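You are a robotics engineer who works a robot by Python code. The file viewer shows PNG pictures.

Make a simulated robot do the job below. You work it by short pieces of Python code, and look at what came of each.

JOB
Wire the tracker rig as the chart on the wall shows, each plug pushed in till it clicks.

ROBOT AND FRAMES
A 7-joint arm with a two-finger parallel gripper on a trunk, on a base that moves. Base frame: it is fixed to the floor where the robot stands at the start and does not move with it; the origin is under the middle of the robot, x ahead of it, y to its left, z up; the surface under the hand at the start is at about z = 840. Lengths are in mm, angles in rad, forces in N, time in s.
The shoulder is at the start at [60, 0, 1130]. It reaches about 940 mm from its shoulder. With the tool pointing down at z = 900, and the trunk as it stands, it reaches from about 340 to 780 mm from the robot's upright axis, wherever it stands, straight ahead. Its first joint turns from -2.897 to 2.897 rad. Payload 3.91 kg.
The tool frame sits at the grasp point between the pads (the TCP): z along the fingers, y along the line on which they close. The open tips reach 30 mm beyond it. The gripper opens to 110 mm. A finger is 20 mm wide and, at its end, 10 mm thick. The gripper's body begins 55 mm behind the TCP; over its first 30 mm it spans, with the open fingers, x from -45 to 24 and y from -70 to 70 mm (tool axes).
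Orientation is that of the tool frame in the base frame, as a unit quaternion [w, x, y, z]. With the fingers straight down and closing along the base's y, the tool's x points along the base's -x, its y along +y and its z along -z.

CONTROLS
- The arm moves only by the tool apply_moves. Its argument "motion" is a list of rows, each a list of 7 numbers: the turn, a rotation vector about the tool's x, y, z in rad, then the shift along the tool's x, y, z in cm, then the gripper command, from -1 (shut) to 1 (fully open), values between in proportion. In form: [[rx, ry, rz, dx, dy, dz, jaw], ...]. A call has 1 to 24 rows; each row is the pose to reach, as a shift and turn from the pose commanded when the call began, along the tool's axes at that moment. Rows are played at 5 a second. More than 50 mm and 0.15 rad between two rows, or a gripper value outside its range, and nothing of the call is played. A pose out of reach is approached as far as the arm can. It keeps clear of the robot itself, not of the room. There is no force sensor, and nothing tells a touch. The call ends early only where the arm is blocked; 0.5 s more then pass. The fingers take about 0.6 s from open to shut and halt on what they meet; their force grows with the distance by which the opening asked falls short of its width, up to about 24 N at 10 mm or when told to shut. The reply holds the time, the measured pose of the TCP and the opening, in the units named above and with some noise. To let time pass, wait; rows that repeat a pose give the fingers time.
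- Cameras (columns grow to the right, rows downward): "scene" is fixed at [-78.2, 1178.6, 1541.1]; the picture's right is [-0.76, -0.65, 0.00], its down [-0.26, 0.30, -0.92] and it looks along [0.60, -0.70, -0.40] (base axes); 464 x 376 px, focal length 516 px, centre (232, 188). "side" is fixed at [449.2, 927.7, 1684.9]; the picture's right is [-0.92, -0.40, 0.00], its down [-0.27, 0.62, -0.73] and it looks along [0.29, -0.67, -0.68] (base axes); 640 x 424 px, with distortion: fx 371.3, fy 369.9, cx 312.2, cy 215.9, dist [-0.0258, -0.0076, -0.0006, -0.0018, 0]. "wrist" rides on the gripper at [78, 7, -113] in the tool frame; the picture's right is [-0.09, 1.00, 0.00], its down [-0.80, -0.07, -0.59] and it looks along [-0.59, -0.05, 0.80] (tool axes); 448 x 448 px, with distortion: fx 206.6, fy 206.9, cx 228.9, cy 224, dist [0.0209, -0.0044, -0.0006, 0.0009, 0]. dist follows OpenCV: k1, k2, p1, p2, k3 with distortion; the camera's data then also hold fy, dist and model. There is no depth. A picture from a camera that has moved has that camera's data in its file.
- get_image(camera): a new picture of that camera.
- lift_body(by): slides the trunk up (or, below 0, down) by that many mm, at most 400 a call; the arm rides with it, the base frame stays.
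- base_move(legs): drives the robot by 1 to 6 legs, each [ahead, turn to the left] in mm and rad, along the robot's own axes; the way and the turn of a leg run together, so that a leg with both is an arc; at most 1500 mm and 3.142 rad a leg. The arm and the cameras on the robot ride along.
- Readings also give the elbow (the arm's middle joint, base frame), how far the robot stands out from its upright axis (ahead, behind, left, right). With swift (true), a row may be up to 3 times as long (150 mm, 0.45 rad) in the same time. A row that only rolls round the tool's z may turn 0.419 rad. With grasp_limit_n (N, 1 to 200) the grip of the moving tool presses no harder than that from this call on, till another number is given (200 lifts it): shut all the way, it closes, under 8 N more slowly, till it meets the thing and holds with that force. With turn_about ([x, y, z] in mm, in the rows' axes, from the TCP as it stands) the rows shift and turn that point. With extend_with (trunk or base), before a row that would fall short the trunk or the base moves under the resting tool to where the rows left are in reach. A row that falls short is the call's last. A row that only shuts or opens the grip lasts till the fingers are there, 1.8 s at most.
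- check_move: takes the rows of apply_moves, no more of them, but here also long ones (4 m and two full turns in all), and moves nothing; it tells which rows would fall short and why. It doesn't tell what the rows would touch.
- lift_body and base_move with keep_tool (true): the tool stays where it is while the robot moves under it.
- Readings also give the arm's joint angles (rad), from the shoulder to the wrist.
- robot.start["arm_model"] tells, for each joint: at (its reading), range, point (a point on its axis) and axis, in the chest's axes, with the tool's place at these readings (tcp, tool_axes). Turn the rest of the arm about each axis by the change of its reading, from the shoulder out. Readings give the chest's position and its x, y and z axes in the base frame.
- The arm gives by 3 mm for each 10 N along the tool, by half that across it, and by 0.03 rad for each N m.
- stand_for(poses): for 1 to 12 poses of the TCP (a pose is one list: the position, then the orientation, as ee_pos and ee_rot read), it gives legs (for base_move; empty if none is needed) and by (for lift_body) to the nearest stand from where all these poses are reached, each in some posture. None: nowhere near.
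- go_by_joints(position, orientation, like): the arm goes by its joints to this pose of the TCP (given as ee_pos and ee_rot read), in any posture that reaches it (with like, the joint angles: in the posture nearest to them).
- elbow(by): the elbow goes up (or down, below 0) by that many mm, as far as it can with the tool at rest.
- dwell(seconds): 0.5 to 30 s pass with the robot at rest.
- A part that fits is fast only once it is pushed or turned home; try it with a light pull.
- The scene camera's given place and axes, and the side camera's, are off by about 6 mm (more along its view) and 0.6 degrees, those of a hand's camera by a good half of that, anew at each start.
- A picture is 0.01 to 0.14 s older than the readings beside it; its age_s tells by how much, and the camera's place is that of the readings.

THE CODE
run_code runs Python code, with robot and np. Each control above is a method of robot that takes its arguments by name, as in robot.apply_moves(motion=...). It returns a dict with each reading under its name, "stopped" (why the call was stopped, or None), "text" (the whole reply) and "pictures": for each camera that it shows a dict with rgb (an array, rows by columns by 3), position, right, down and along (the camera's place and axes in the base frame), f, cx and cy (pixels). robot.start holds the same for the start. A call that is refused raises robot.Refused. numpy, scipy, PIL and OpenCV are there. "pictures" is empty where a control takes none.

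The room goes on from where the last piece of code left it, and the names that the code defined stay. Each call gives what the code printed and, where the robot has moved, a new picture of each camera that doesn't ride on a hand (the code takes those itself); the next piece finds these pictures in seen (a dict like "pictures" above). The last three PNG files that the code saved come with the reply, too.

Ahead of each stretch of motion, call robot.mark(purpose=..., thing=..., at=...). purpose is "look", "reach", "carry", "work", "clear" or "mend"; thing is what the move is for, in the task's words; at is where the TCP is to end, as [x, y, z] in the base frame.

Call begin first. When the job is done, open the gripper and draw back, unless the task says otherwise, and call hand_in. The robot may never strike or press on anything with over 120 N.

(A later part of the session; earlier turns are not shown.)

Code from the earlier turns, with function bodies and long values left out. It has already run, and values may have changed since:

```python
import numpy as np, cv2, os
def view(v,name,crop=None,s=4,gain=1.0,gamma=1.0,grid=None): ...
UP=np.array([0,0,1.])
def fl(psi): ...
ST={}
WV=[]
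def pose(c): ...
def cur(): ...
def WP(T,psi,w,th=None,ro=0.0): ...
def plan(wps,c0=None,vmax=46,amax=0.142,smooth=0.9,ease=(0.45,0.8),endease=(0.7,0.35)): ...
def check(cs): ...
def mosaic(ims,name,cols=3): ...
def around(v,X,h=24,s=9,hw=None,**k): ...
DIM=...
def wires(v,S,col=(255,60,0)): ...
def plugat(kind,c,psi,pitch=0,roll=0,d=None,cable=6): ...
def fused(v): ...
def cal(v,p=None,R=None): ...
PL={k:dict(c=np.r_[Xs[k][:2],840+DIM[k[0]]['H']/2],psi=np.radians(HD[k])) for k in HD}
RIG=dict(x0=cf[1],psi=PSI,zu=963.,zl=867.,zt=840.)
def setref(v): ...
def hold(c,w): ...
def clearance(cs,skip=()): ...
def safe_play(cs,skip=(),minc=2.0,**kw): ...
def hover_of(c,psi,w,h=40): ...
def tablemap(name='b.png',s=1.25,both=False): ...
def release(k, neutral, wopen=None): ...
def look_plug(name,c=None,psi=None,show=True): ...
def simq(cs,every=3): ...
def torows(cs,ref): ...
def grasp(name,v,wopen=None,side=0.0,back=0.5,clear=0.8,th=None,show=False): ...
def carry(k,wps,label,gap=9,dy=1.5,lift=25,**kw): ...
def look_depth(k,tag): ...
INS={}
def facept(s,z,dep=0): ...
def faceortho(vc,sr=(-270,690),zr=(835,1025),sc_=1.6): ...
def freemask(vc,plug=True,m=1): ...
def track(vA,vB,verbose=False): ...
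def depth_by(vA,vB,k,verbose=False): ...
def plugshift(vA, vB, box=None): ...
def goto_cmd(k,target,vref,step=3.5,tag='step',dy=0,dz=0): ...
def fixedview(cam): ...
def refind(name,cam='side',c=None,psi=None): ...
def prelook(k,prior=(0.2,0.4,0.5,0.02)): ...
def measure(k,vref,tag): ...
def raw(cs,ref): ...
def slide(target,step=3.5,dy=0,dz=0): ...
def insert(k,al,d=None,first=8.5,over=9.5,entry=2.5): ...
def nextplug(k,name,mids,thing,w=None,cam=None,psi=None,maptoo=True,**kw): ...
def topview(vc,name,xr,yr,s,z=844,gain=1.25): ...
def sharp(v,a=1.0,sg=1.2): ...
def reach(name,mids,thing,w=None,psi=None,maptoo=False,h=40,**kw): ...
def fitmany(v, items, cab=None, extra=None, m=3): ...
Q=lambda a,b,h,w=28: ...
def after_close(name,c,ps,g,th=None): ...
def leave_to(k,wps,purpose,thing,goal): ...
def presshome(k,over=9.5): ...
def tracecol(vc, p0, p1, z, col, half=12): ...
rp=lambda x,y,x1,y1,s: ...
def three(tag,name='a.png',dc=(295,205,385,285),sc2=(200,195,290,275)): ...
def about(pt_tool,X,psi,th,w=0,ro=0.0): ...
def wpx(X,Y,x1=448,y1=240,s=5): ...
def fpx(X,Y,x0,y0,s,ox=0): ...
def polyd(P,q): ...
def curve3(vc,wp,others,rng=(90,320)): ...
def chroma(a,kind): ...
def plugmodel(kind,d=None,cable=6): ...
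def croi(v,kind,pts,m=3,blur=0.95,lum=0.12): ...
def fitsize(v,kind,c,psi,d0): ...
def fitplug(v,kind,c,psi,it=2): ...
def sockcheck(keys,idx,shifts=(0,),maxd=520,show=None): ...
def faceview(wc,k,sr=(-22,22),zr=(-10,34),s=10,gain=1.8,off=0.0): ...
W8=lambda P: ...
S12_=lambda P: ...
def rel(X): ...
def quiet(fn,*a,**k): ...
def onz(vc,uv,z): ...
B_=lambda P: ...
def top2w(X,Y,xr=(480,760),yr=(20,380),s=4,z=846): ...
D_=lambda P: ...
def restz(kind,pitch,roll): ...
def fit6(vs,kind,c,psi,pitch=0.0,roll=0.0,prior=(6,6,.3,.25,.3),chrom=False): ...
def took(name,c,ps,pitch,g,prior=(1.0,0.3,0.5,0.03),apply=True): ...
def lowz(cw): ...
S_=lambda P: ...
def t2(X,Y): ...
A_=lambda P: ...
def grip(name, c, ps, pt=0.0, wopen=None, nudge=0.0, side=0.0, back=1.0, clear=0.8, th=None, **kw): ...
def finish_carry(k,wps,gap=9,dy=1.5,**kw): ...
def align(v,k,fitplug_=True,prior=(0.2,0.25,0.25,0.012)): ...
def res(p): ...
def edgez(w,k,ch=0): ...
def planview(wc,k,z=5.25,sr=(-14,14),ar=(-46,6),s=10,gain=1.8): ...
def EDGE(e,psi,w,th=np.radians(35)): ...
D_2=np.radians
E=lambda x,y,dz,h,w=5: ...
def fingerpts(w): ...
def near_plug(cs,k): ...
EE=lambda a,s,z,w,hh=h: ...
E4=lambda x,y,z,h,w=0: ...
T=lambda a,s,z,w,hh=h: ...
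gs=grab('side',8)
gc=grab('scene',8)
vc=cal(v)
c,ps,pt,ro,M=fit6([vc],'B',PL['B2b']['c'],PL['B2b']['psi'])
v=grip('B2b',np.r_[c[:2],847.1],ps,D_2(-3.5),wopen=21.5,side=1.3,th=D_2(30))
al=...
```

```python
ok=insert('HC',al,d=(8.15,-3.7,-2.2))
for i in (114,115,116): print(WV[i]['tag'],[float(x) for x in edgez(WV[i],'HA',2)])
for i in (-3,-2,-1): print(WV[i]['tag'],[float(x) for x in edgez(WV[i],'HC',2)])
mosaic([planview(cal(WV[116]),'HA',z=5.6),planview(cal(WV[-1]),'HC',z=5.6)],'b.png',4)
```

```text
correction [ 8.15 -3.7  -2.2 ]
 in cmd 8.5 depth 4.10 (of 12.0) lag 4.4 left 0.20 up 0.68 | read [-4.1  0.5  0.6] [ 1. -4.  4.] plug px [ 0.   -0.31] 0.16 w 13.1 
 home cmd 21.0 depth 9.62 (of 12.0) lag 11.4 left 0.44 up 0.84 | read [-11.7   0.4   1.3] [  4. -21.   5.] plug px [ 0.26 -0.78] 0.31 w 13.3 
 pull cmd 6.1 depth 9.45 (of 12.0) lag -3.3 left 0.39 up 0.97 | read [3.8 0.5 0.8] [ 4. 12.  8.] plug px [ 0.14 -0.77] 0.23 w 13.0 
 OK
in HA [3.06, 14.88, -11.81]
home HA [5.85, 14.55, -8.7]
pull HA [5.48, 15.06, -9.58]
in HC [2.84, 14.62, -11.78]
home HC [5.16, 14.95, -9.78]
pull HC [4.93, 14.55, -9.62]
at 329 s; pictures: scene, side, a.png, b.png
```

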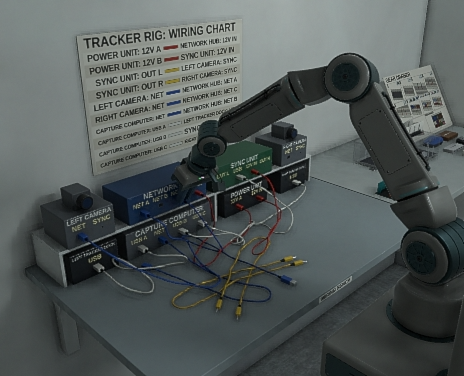

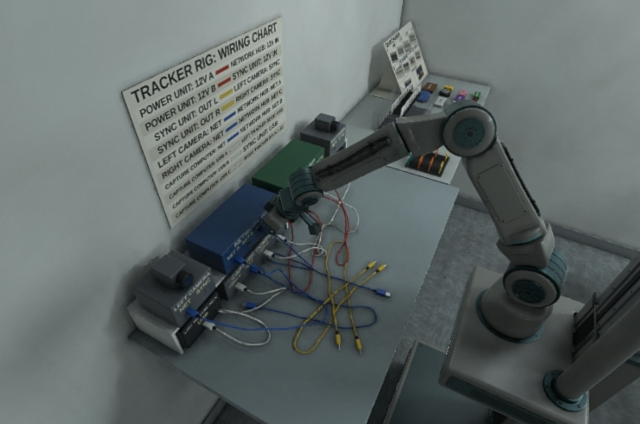

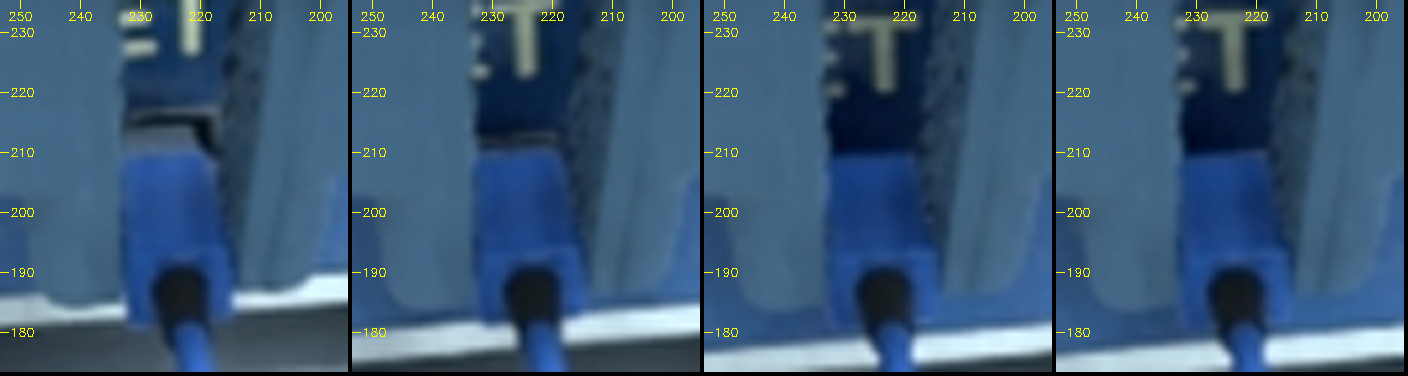

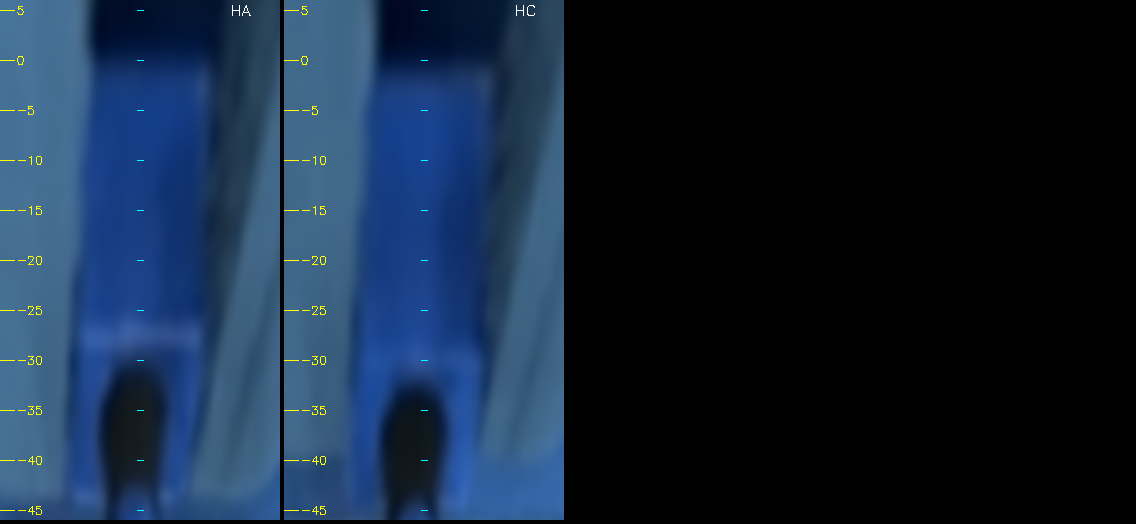

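```python
c,ps=refind('Y1a','side')
v=nextplug('HC','Y1a',[(785,345,1015,10,25),(690,415,995,58,18),(602,462,935,105,24)],'yellow cable plug for SYNC UNIT OUT R',w=24,maptoo=False)
vc=cal(v); c=PL['Y1a']['c']; ps=PL['Y1a']['psi']
p,e,sd,dY=fitsize(vc,'Y',c,ps,DIM['Y']); print(np.round(p,2),e,np.round(sd,2))
M=plugat('Y',[p[0],p[1],RIG['zt']+p[4]/2],p[2],d=dY,cable=5)
mosaic([around(sharp(vc,.5),c,30,14,gain=1.2),around(vc,c,30,14,gain=1.2,draw=wires(vc,M))],'b.png',2)
```

```text
Y1a by side [569.6 485.2 845.9] psi 118.8 e 2.2 moved [-1.7  6.5  0. ]
 clearance {'rig': (14.5, 0)} then {}
t 329.6 tip [847.  322.8 964.5] psi -4.9 th 31.4 roll 0.7 w 28.2 q [ 0.16  0.61  0.54  1.62 -0.83  0.56  0.85] stop: None
  rows 2 err [-0.5 -0.3  0.8] [-0.0031 -0.0007  0.0118]
t 333.8 tip [573.  476.7 887.6] psi 118.8 th 30.5 roll -0.3 w 24.5 q [ 0.6   1.1   1.39  2.   -0.7   0.92 -1.11] stop: None
  rows 18 err [-1.4  0.3  0.8] [ 0.0001  0.0082 -0.0051]
Y1a [569.4 483.3 845.9] psi 119.0 e 7.3 moved [-0.2 -1.9  0. ] socket obs 0
[569.19 483.45   2.08  22.32   9.8    2.52   8.61   6.95] 3.3456307396836253 [0.17 0.27 0.   0.36 0.23 0.28 0.37 0.76]
at 334 s; pictures: scene, side, a.png, b.png
```

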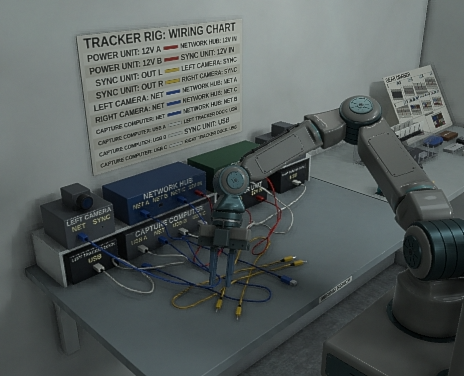

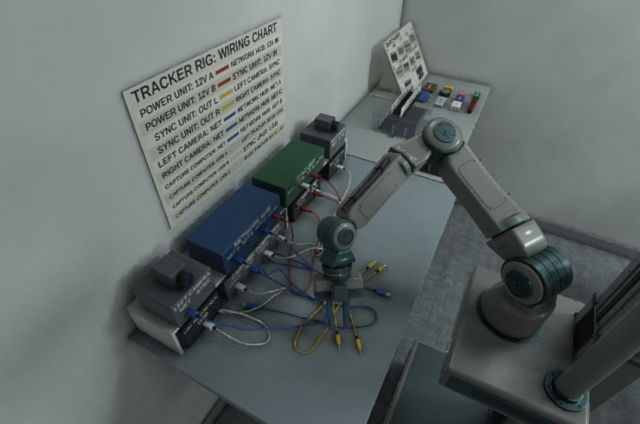

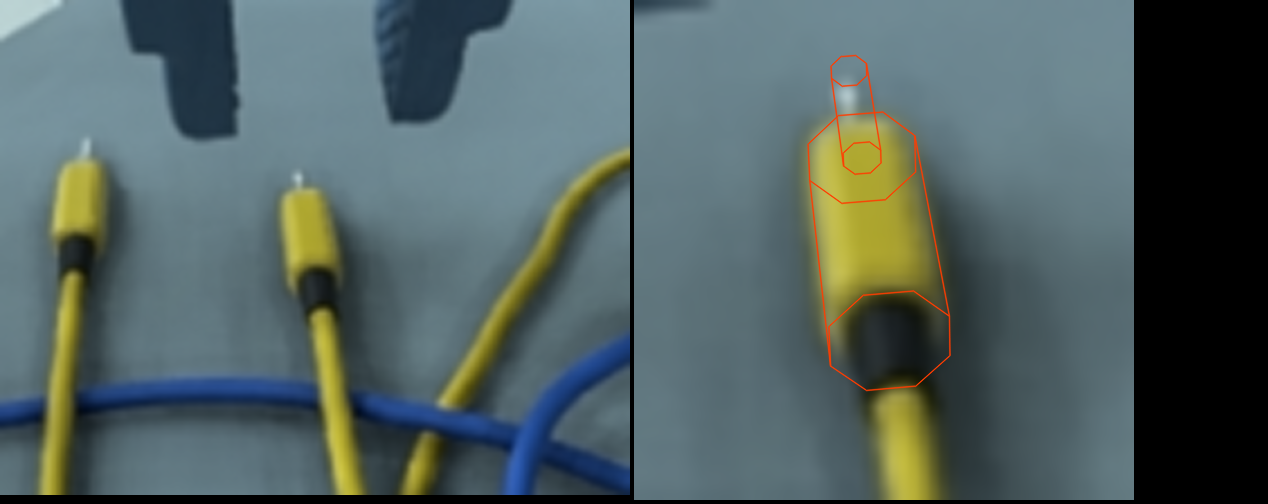

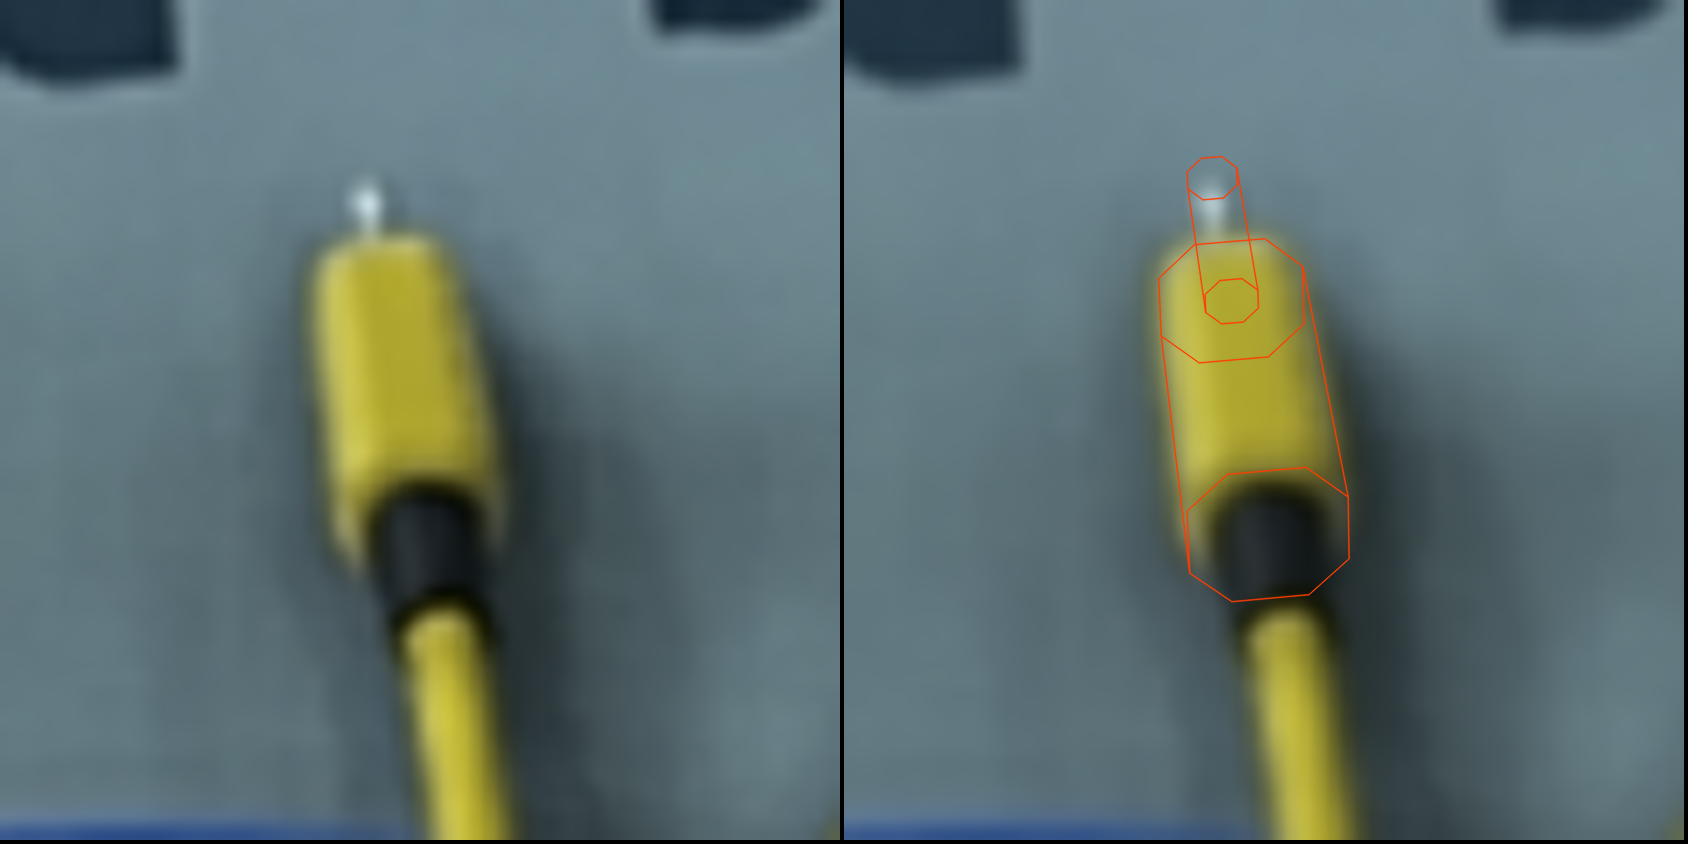

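```python
print([(i,w['tag']) for i,w in enumerate(WV)][-8:])
i0=[i for i,w in enumerate(WV) if w['tag']=='hover B2b'][-1]
a=topview(cal(sharp(WV[i0],.5)),None,(500,590),(175,260),11,z=845.7,gain=1.5)
w2=WV[i0+1]; b=topview(cal(sharp(w2,.5),*fused(w2)),None,(500,590),(175,260),11,z=845.7,gain=1.5)
mosaic([a,b],'a.png',2)
```

```text
[(154, 'pull H12'), (155, 'hover B2b'), (156, 'grasp B2b'), (157, 'pre HC'), (158, 'in HC'), (159, 'home HC'), (160, 'pull HC'), (161, 'hover Y1a')]
at 334 s; pictures: a.png
```

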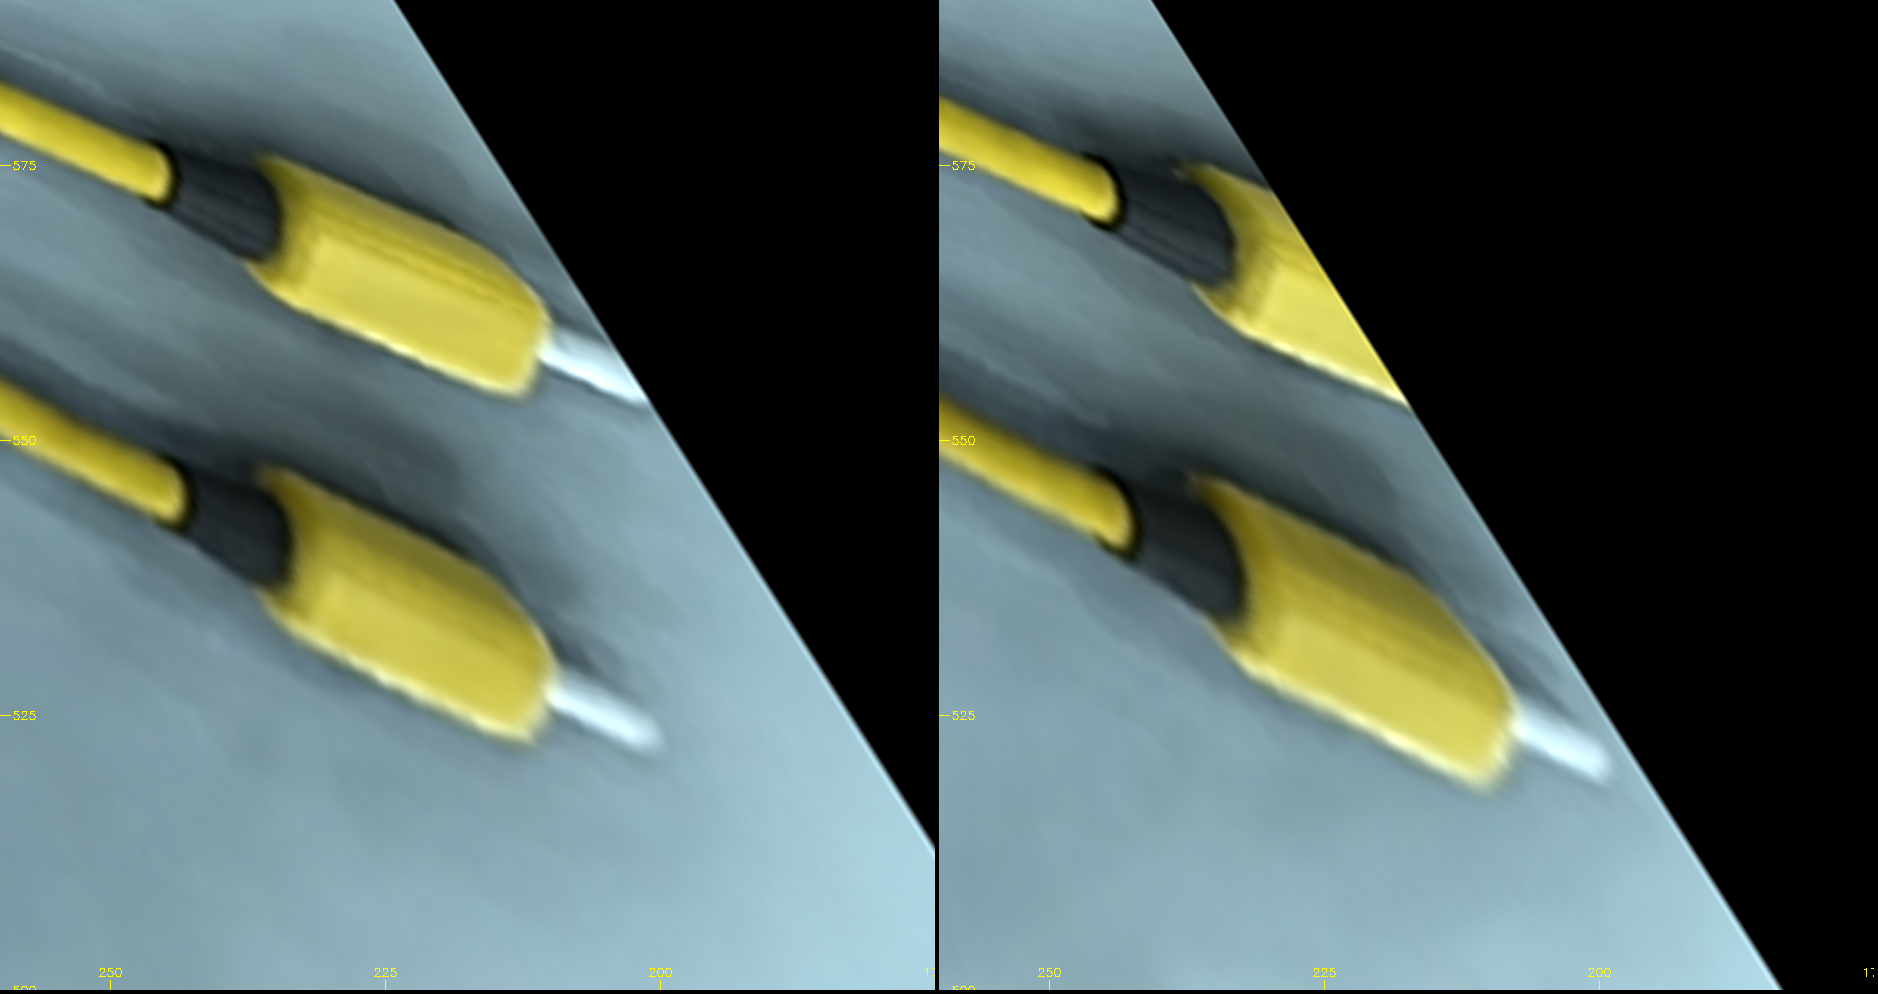

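```python
DIM['Y']=dict(L=24.2,W=9.9,H=9.9,c=2.6,tl=14.5,tw=3.5,th=3.5,bl=9.5,bd=7.0)
c,ps,pt,ro,M=fit6([vc],'Y',PL['Y1a']['c'],PL['Y1a']['psi'],pitch=-0.05,prior=(6,6,.3,.25,.05),chrom=True)
mosaic([around(vc,c,30,14,gain=1.2,draw=wires(vc,M))],'b.png',2)
```

```text
[569.7 482.3 846.6] psi/pitch/roll [ 1.19e+02 -4.20e+00 -1.00e-01] e 3.8 [0.14 0.22 0.01 0.01 0.04]
at 334 s; pictures: b.png
```

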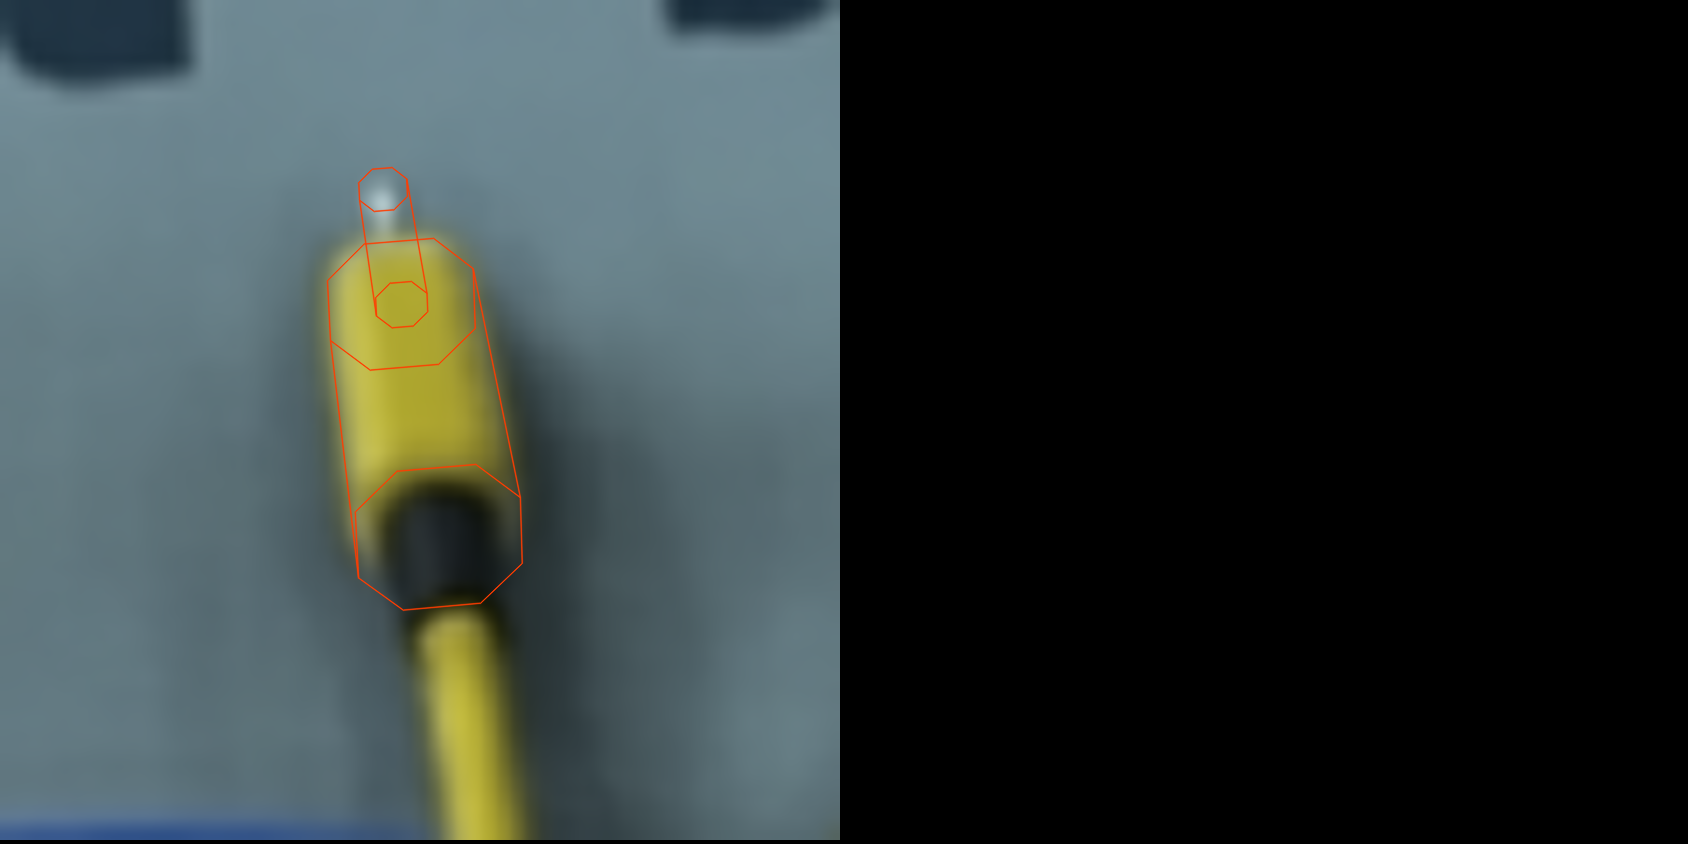

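```python
v=grip('Y1a',c,ps,pt,wopen=22,clear=0.4,back=0.5,th=D_2(27),prior=(1.0,0.3,0.4,0.02),apply=False)
```

```text
clearance {'table_f': (0.4, 5)}
t 335.5 tip [572.  481.8 845.9] psi 118.8 th 27.0 roll 0.1 w 8.8 q [ 0.52  1.1   1.28  2.02 -0.78  0.84 -1.06] stop: None
  rows 6 err [ 2.  -0.   0.1] [-0.0023 -0.0007  0.0015]
 tp [-1.59  0.   29.88] tilt to plug 31.2
 in hand d(along,across,up,pitch) [-0.25   0.546 -0.176 -0.021] sd [0.524 0.093 0.296 0.007] e 11.4
at 336 s; pictures: scene, side, a.png
```

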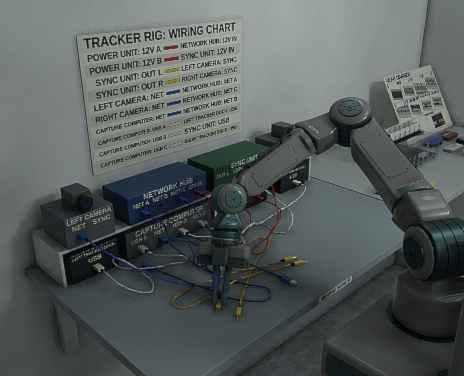

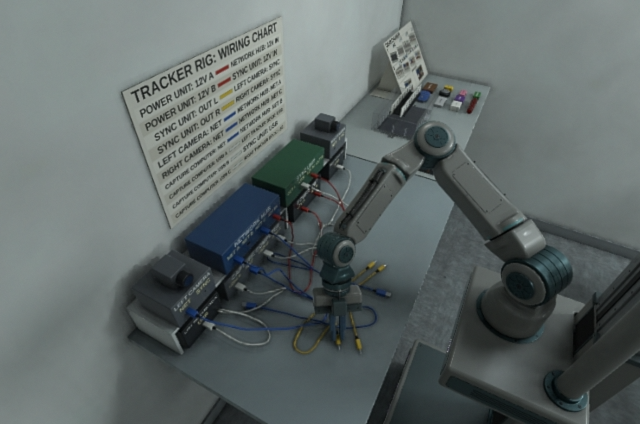

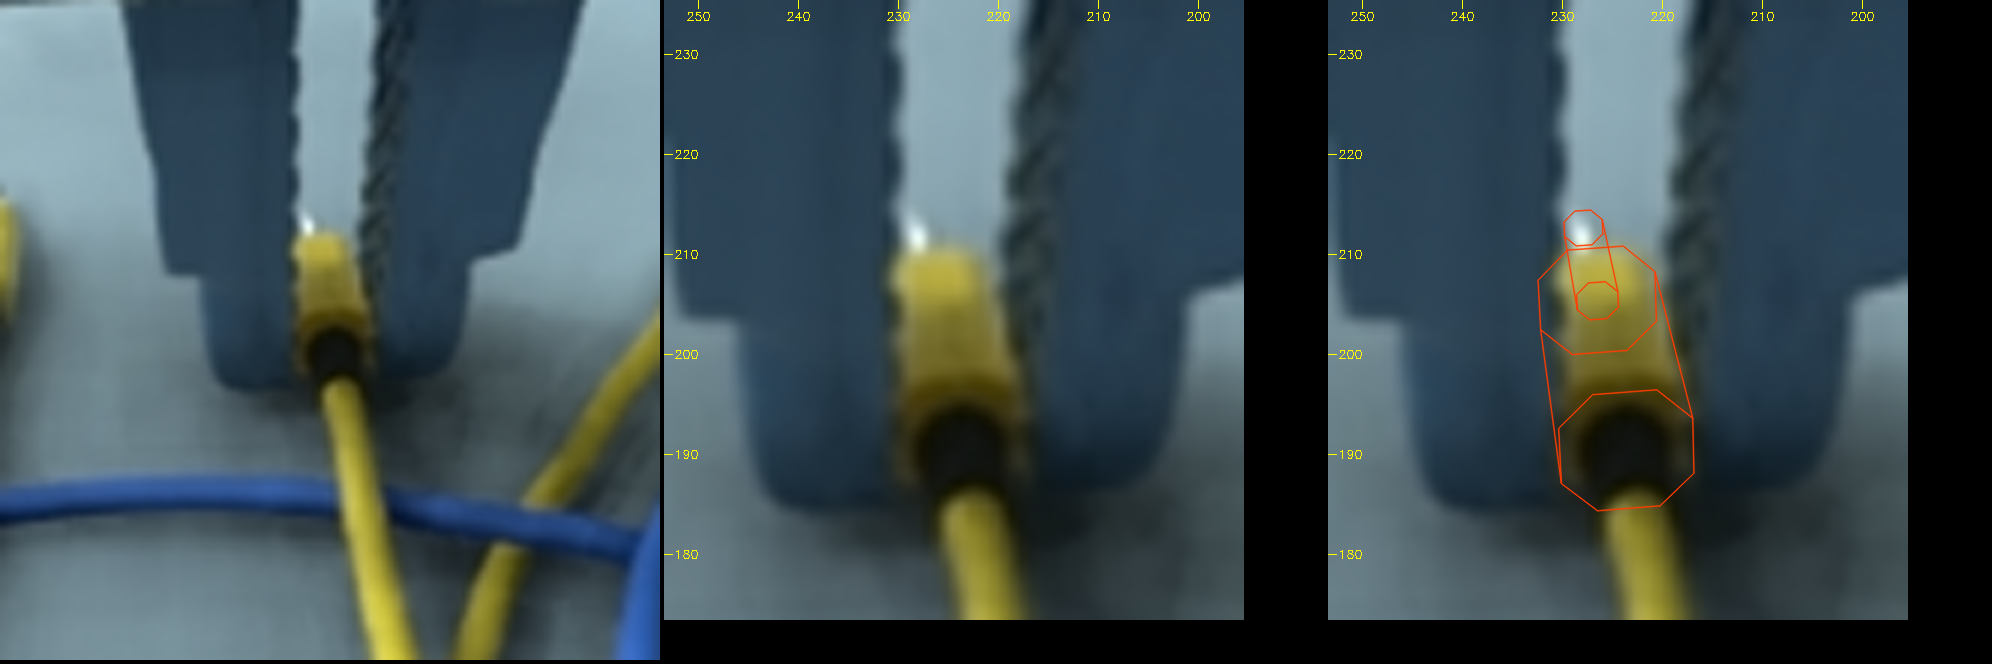

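```python
al=carry('SR',[WP([578,465,925],D_2(110),0,th=D_2(26)),WP([600,340,1025],D_2(70),0,th=D_2(24)),WP([655,140,1045],D_2(25),0,th=D_2(26)),WP([735,0,1000],D_2(0),0)],'yellow cable plug to SYNC UNIT OUT R',lift=20,gap=8)
tablemap('b.png',s=1.3)
```

```text
clearance {'table_f': (15.4, 0)}
t 340.0 tip [800.3 -16.6 962.5] psi -4.8 th 31.4 roll -0.4 w 8.8 q [ 0.97  0.75  0.86  1.57 -0.66  0.56  0.07] stop: None
  rows 20 err [1.1 1.1 0.1] [-0.0003  0.003  -0.0078]
pre SR | RCnet 0.1/0.1, SL 1.1/0.1, RCsync 0.1/0.1
 localized [ 0.35 -0.42 -0.19] [0.3 0.  0.3] rms 0.06
 plug px since grip (array([-0.46, -0.63]), 0.76) | socket d(y,z) [-0.33  0.07] e 3.0 px 61
 socket-tip (ahead,left,up): map [ 6.33 -2.73 -0.3 ] picture [ 6.33 -3.06 -0.23]
 elbow [352.1, 33.6, 1290.8]
at 340 s; pictures: scene, side, a.png, b.png
```

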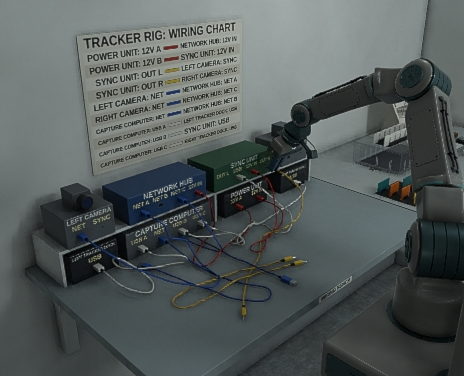

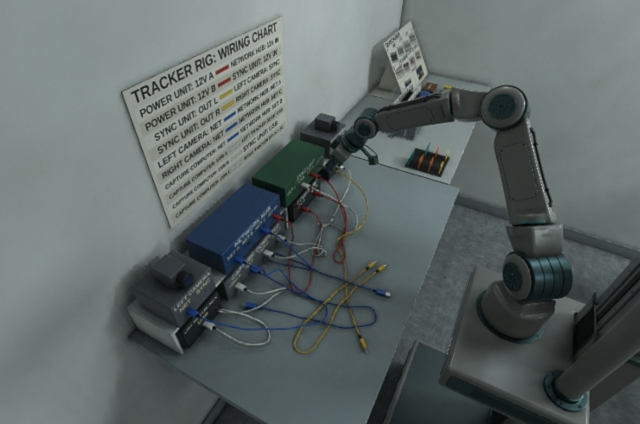

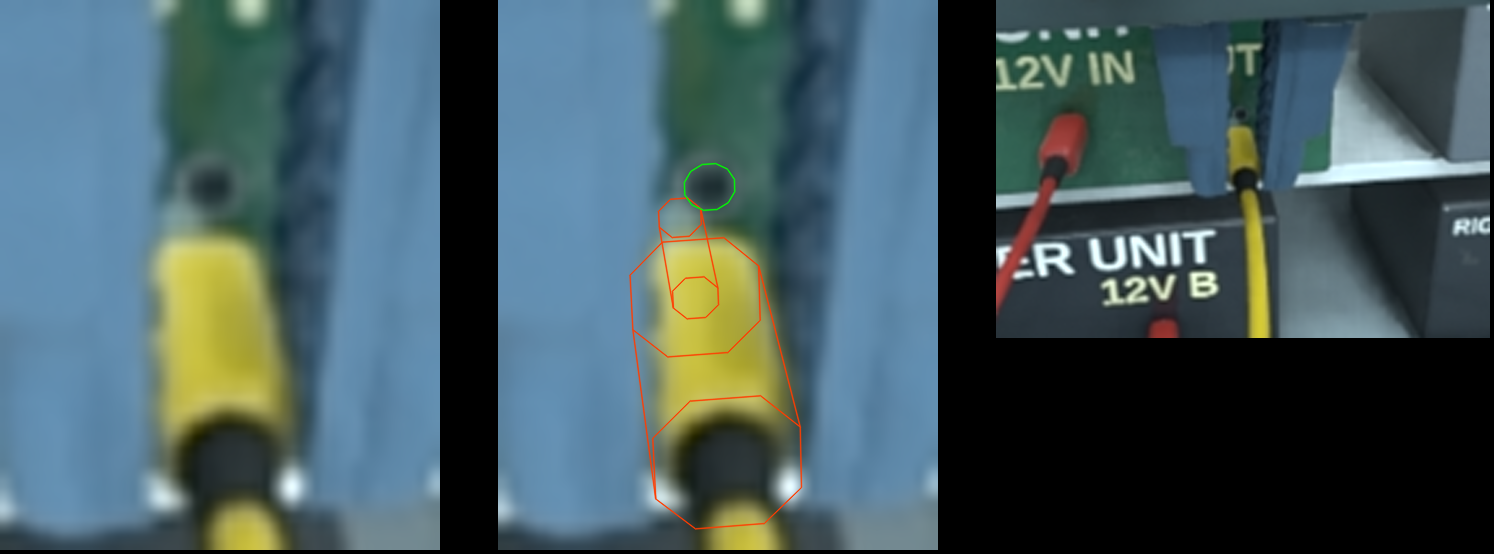

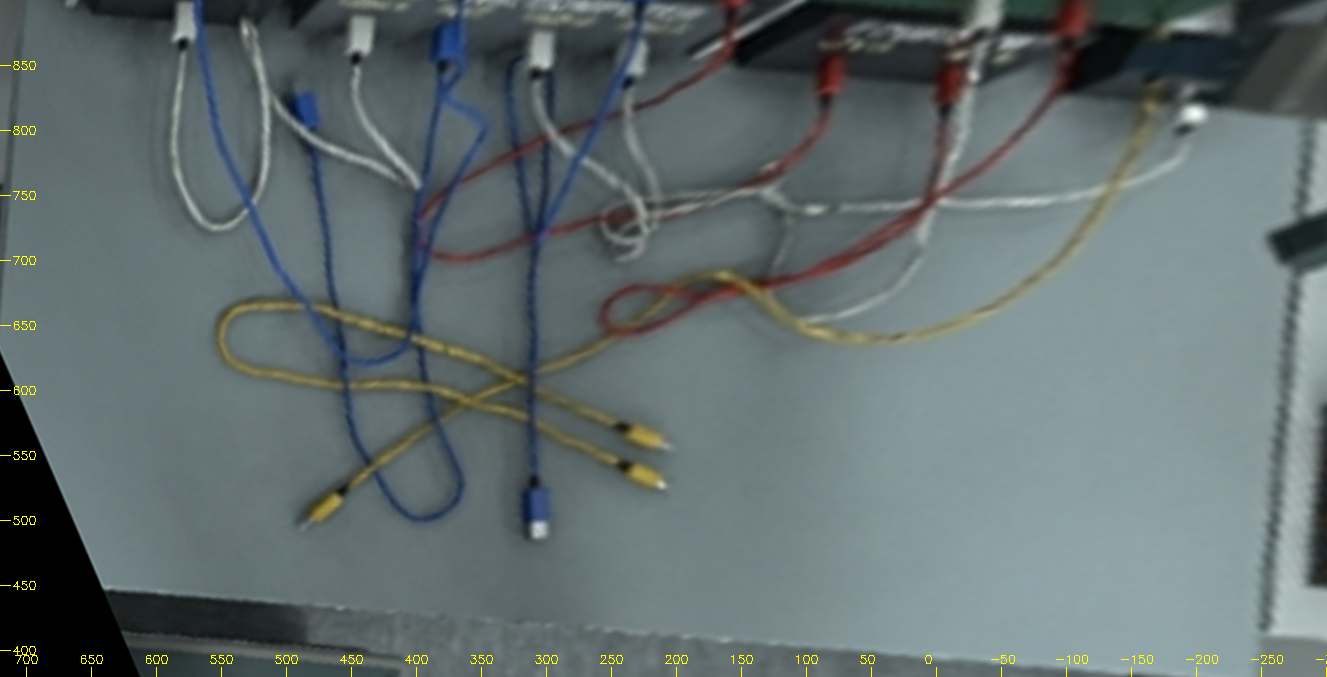

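```python
ok=insert('SR',al,d=(6.33,-3.0,-0.25),first=7.5,over=8.5,entry=3.0)
for i in (-3,-2,-1): print(WV[i]['tag'],[float(x) for x in edgez(WV[i],'SR',0)])
mosaic([planview(cal(WV[i]),'SR',z=4.95) for i in (-3,-2,-1)],'b.png',4)
```

```text
correction [ 6.33 -3.   -0.25]
 in cmd 7.5 depth 4.69 (of 14.5) lag 2.8 left 0.00 up 0.77 | read [-4.   0.4  1.4] [ 2. -8.  8.] plug px [-0.3  -0.06] 0.33 w 8.8 
 home cmd 22.5 depth 11.41 (of 14.5) lag 11.1 left -0.10 up 0.14 | read [-11.7   1.6  -0.2] [  3. -27.  11.] plug px [-0.46 -0.79] 0.41 w 9.1 
 pull cmd 9.5 depth 11.39 (of 14.5) lag -1.9 left -0.07 up 0.19 | read [ 1.4 -0.3 -1.1] [ 4. -4.  5.] plug px [-0.55 -0.86] 0.37 w 9.0 
 CHECK IT
in SR [1.72, 15.09, -13.37]
home SR [4.04, 14.92, -10.89]
pull SR [3.75, 15.15, -11.4]
at 343 s; pictures: scene, side, a.png, b.png
```

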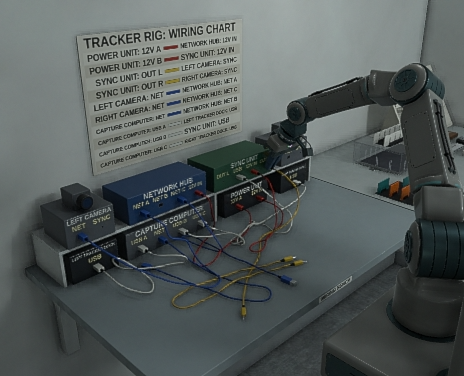

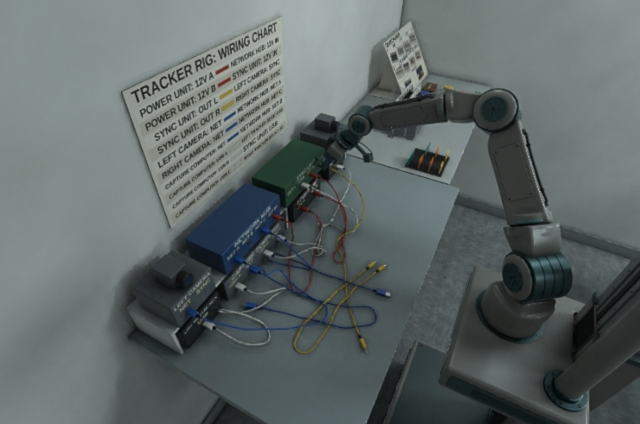

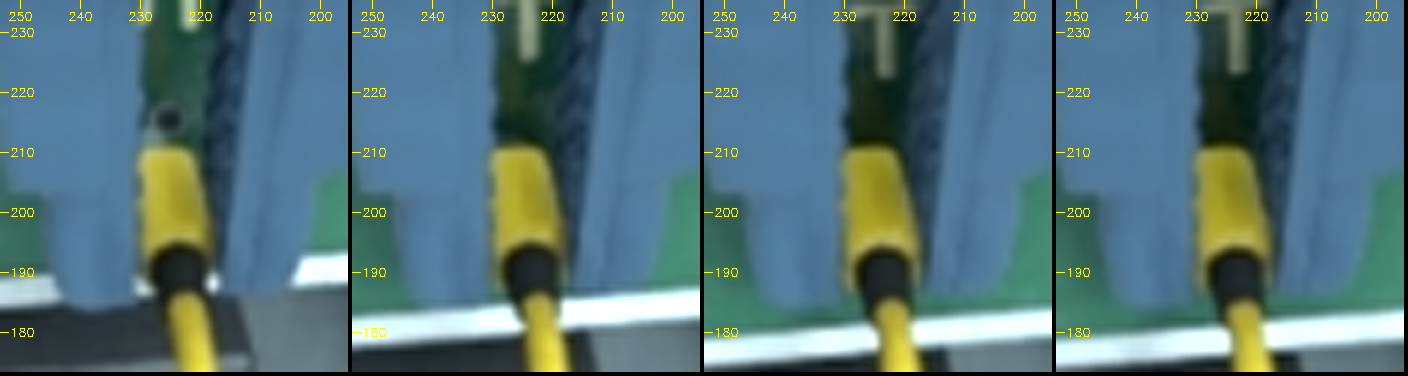

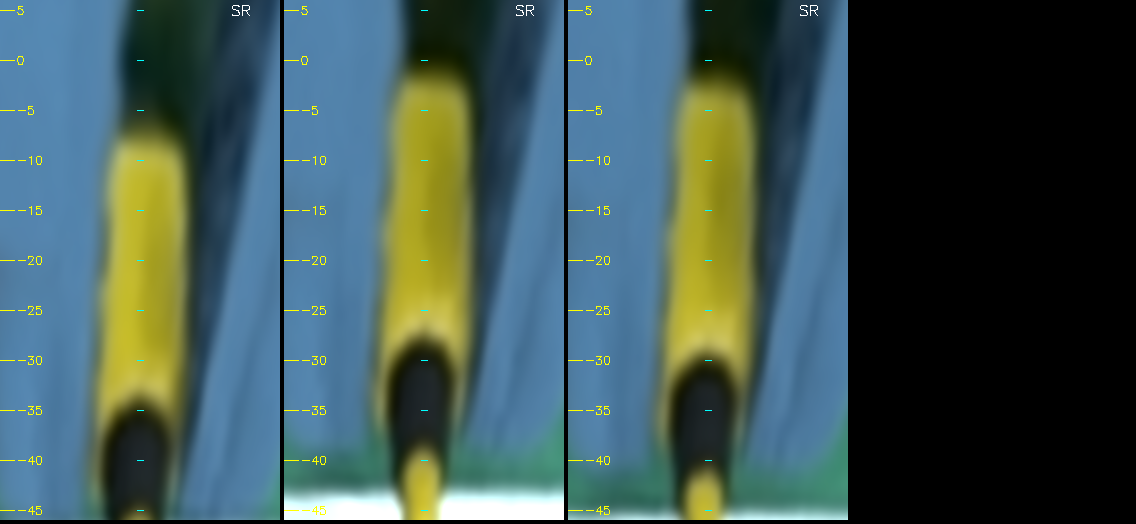

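```python
c,ps=refind('B2a','side'); ps=ps-2*np.pi if ps>0 else ps; PL['B2a']['psi']=ps
first,ref,n,up_=release('SR',INS['neutral']); w=25; h=hover_of(c,ps,w)
MID=[(760,-5,1010,-22,25),(670,130,1010,-90,16),(570,270,950,-155,22)]
out=plan([up_]+[WP(m[:3],D_2(m[3]),w,th=D_2(m[4])) for m in MID]+[h],c0=n,ease=(0.3,0.6)); print(len(out),clearance(out,('SR',)),check(out))
print(check(out+plan([WP(c,ps,w)],c0=out[-1])))
```

```text
B2a by side [511.4 310.6 846.4] psi 182.6 e 4.1 moved [0.2 0.2 0. ]
24 {'rig': (14.4, 0)} every row is in reach
every row is in reach
at 343 s; pictures: scene, side
```

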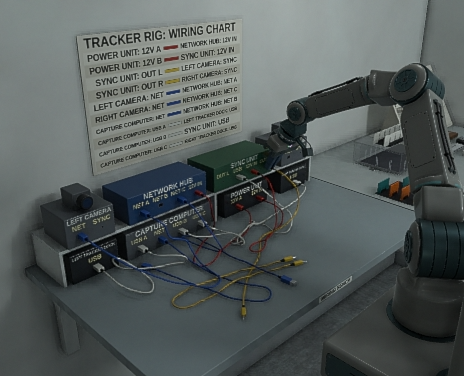

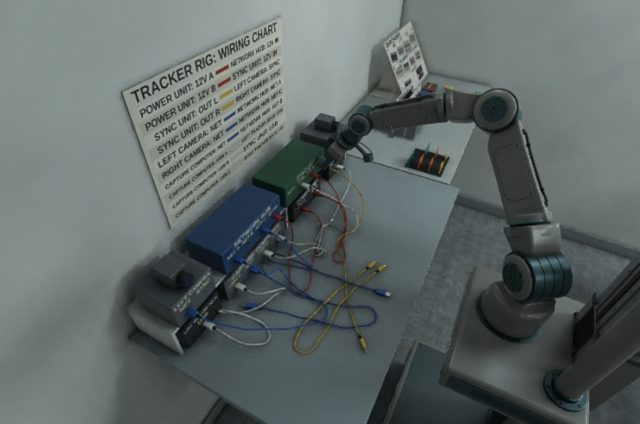

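```python
v=nextplug('SR','B2a',MID,'blue cable plug for RIGHT CAMERA NET',w=25,maptoo=False)
vc=cal(v); c,ps,pt,ro,M=fit6([vc],'B',PL['B2a']['c'],PL['B2a']['psi'])
mosaic([around(vc,c,30,10,gain=1.2,draw=wires(vc,M)),topview(cal(sharp(v,.7)),None,(460,630),(180,420),4,z=844,gain=1.4)],'b.png',2)
```

```text
clearance {'rig': (14.4, 0)} then {}
t 343.9 tip [817.7 -20.3 964.4] psi -4.7 th 31.0 roll 0.3 w 24.2 q [ 0.93  0.8   0.85  1.48 -0.65  0.61  0.05] stop: None
  rows 2 err [-1.   0.8  2. ] [ 0.0016 -0.0039  0.006 ]
t 349.2 tip [520.  310.6 890.3] psi -177.1 th 30.0 roll -0.4 w 24.2 q [-0.54  0.52 -0.4   2.    0.22  1.2   3.  ] stop: None
  rows 24 err [-1.3 -0.4  3.5] [ 0.0052  0.0001 -0.0071]
B2a [509.3 306.6 846.4] psi -175.4 e 9.1 moved [-2.1 -3.9  0. ] socket obs 0
[510.9 306.5 847.3] psi/pitch/roll [-175.1   -3.9   -0.5] e 6.9 [0.18 0.12 0.01 0.01 0.02]
at 349 s; pictures: scene, side, a.png, b.png
```

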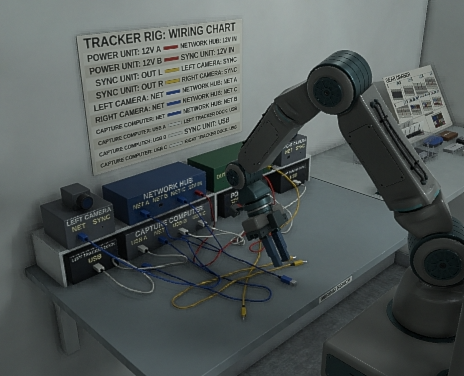

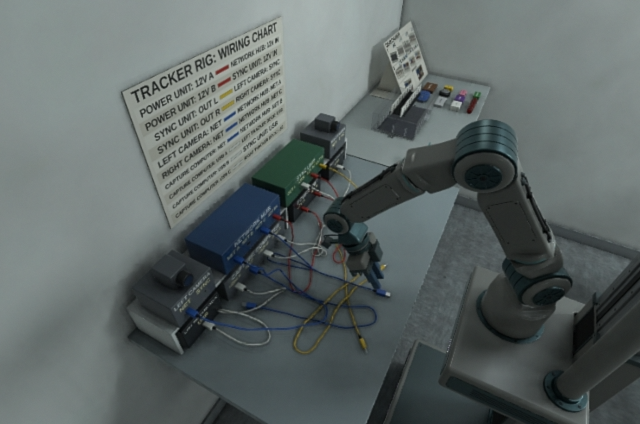

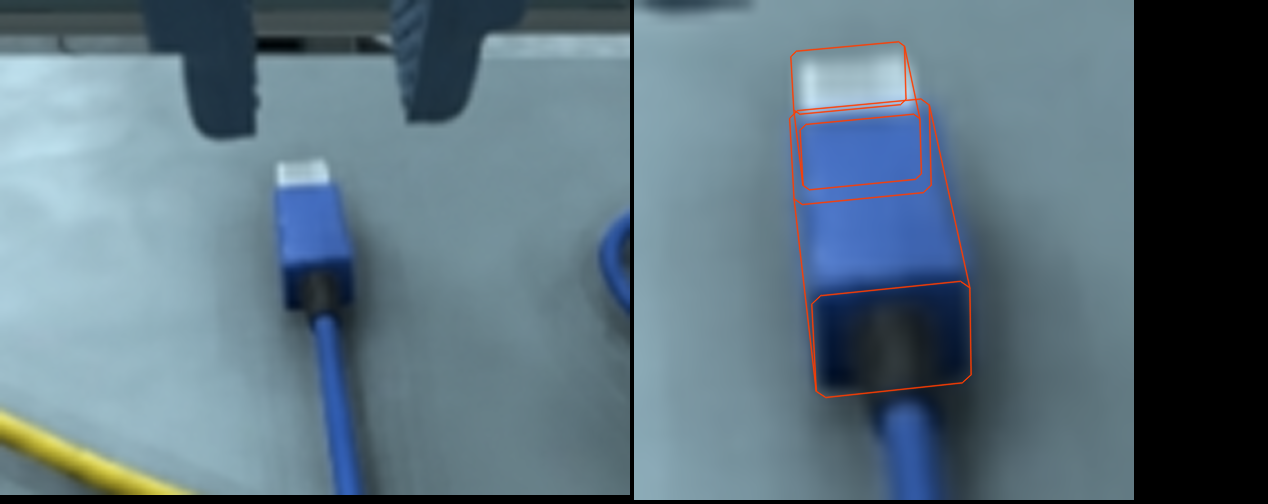

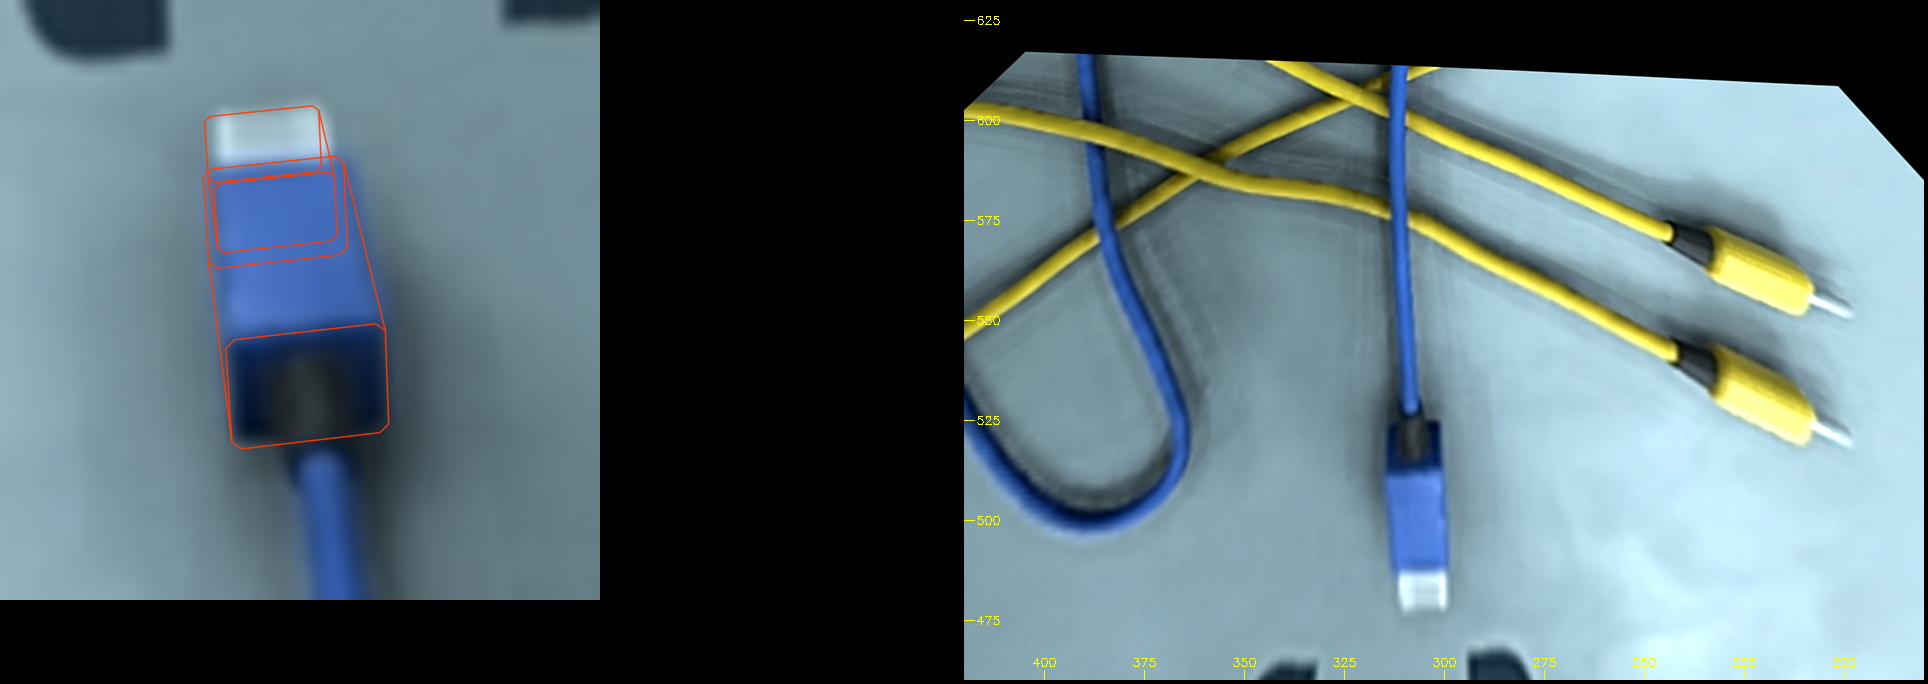

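```python
setref(WV[-1]); fp,lp=fl(ps); th=D_2(28)
g=WP(np.r_[c[:2],RIG['zt']+10*np.sin(th)+0.8+1.8]-1.0*fp,ps,24,th=th)
cs=plan([WP(g[:3]-2*fp+14*UP,ps,24,th=th),g],vmax=30,smooth=0.4,endease=(0.5,0.2)); safe_play(cs)
e=cur()-g; want=RIG['zt']+10*np.sin(th)+0.8; dz=want-cur()[2]; print('dz',dz)
c0=ST['cmd'].copy(); g2=c0.copy(); g2[2]+=dz if abs(dz)>0.7 else 0
raw(([g2] if abs(dz)>0.7 else [])+[hold(g2,0)],pose(c0)); gg=g.copy(); gg[2]=want
v=took('B2a',c,ps,pt,gg)
```

```text
clearance {'table_f': (2.6, 3)}
t 350.5 tip [513.4 308.5 847.7] psi -175.4 th 27.9 roll 0.0 w 24.2 q [-0.67  0.61 -0.55  2.07  0.32  1.07  2.87] stop: None
  rows 4 err [ 1.6  1.8 -0.4] [-0.0047 -0.0016  0.0006]
dz -1.3889845583579472
 tp [-1.15  0.   29.59] tilt to plug 32.0
 in hand d(along,across,up,pitch) [-0.825  0.024 -0.396 -0.004] sd [0.605 0.118 0.309 0.007] e 6.7
at 351 s; pictures: scene, side, a.png
```

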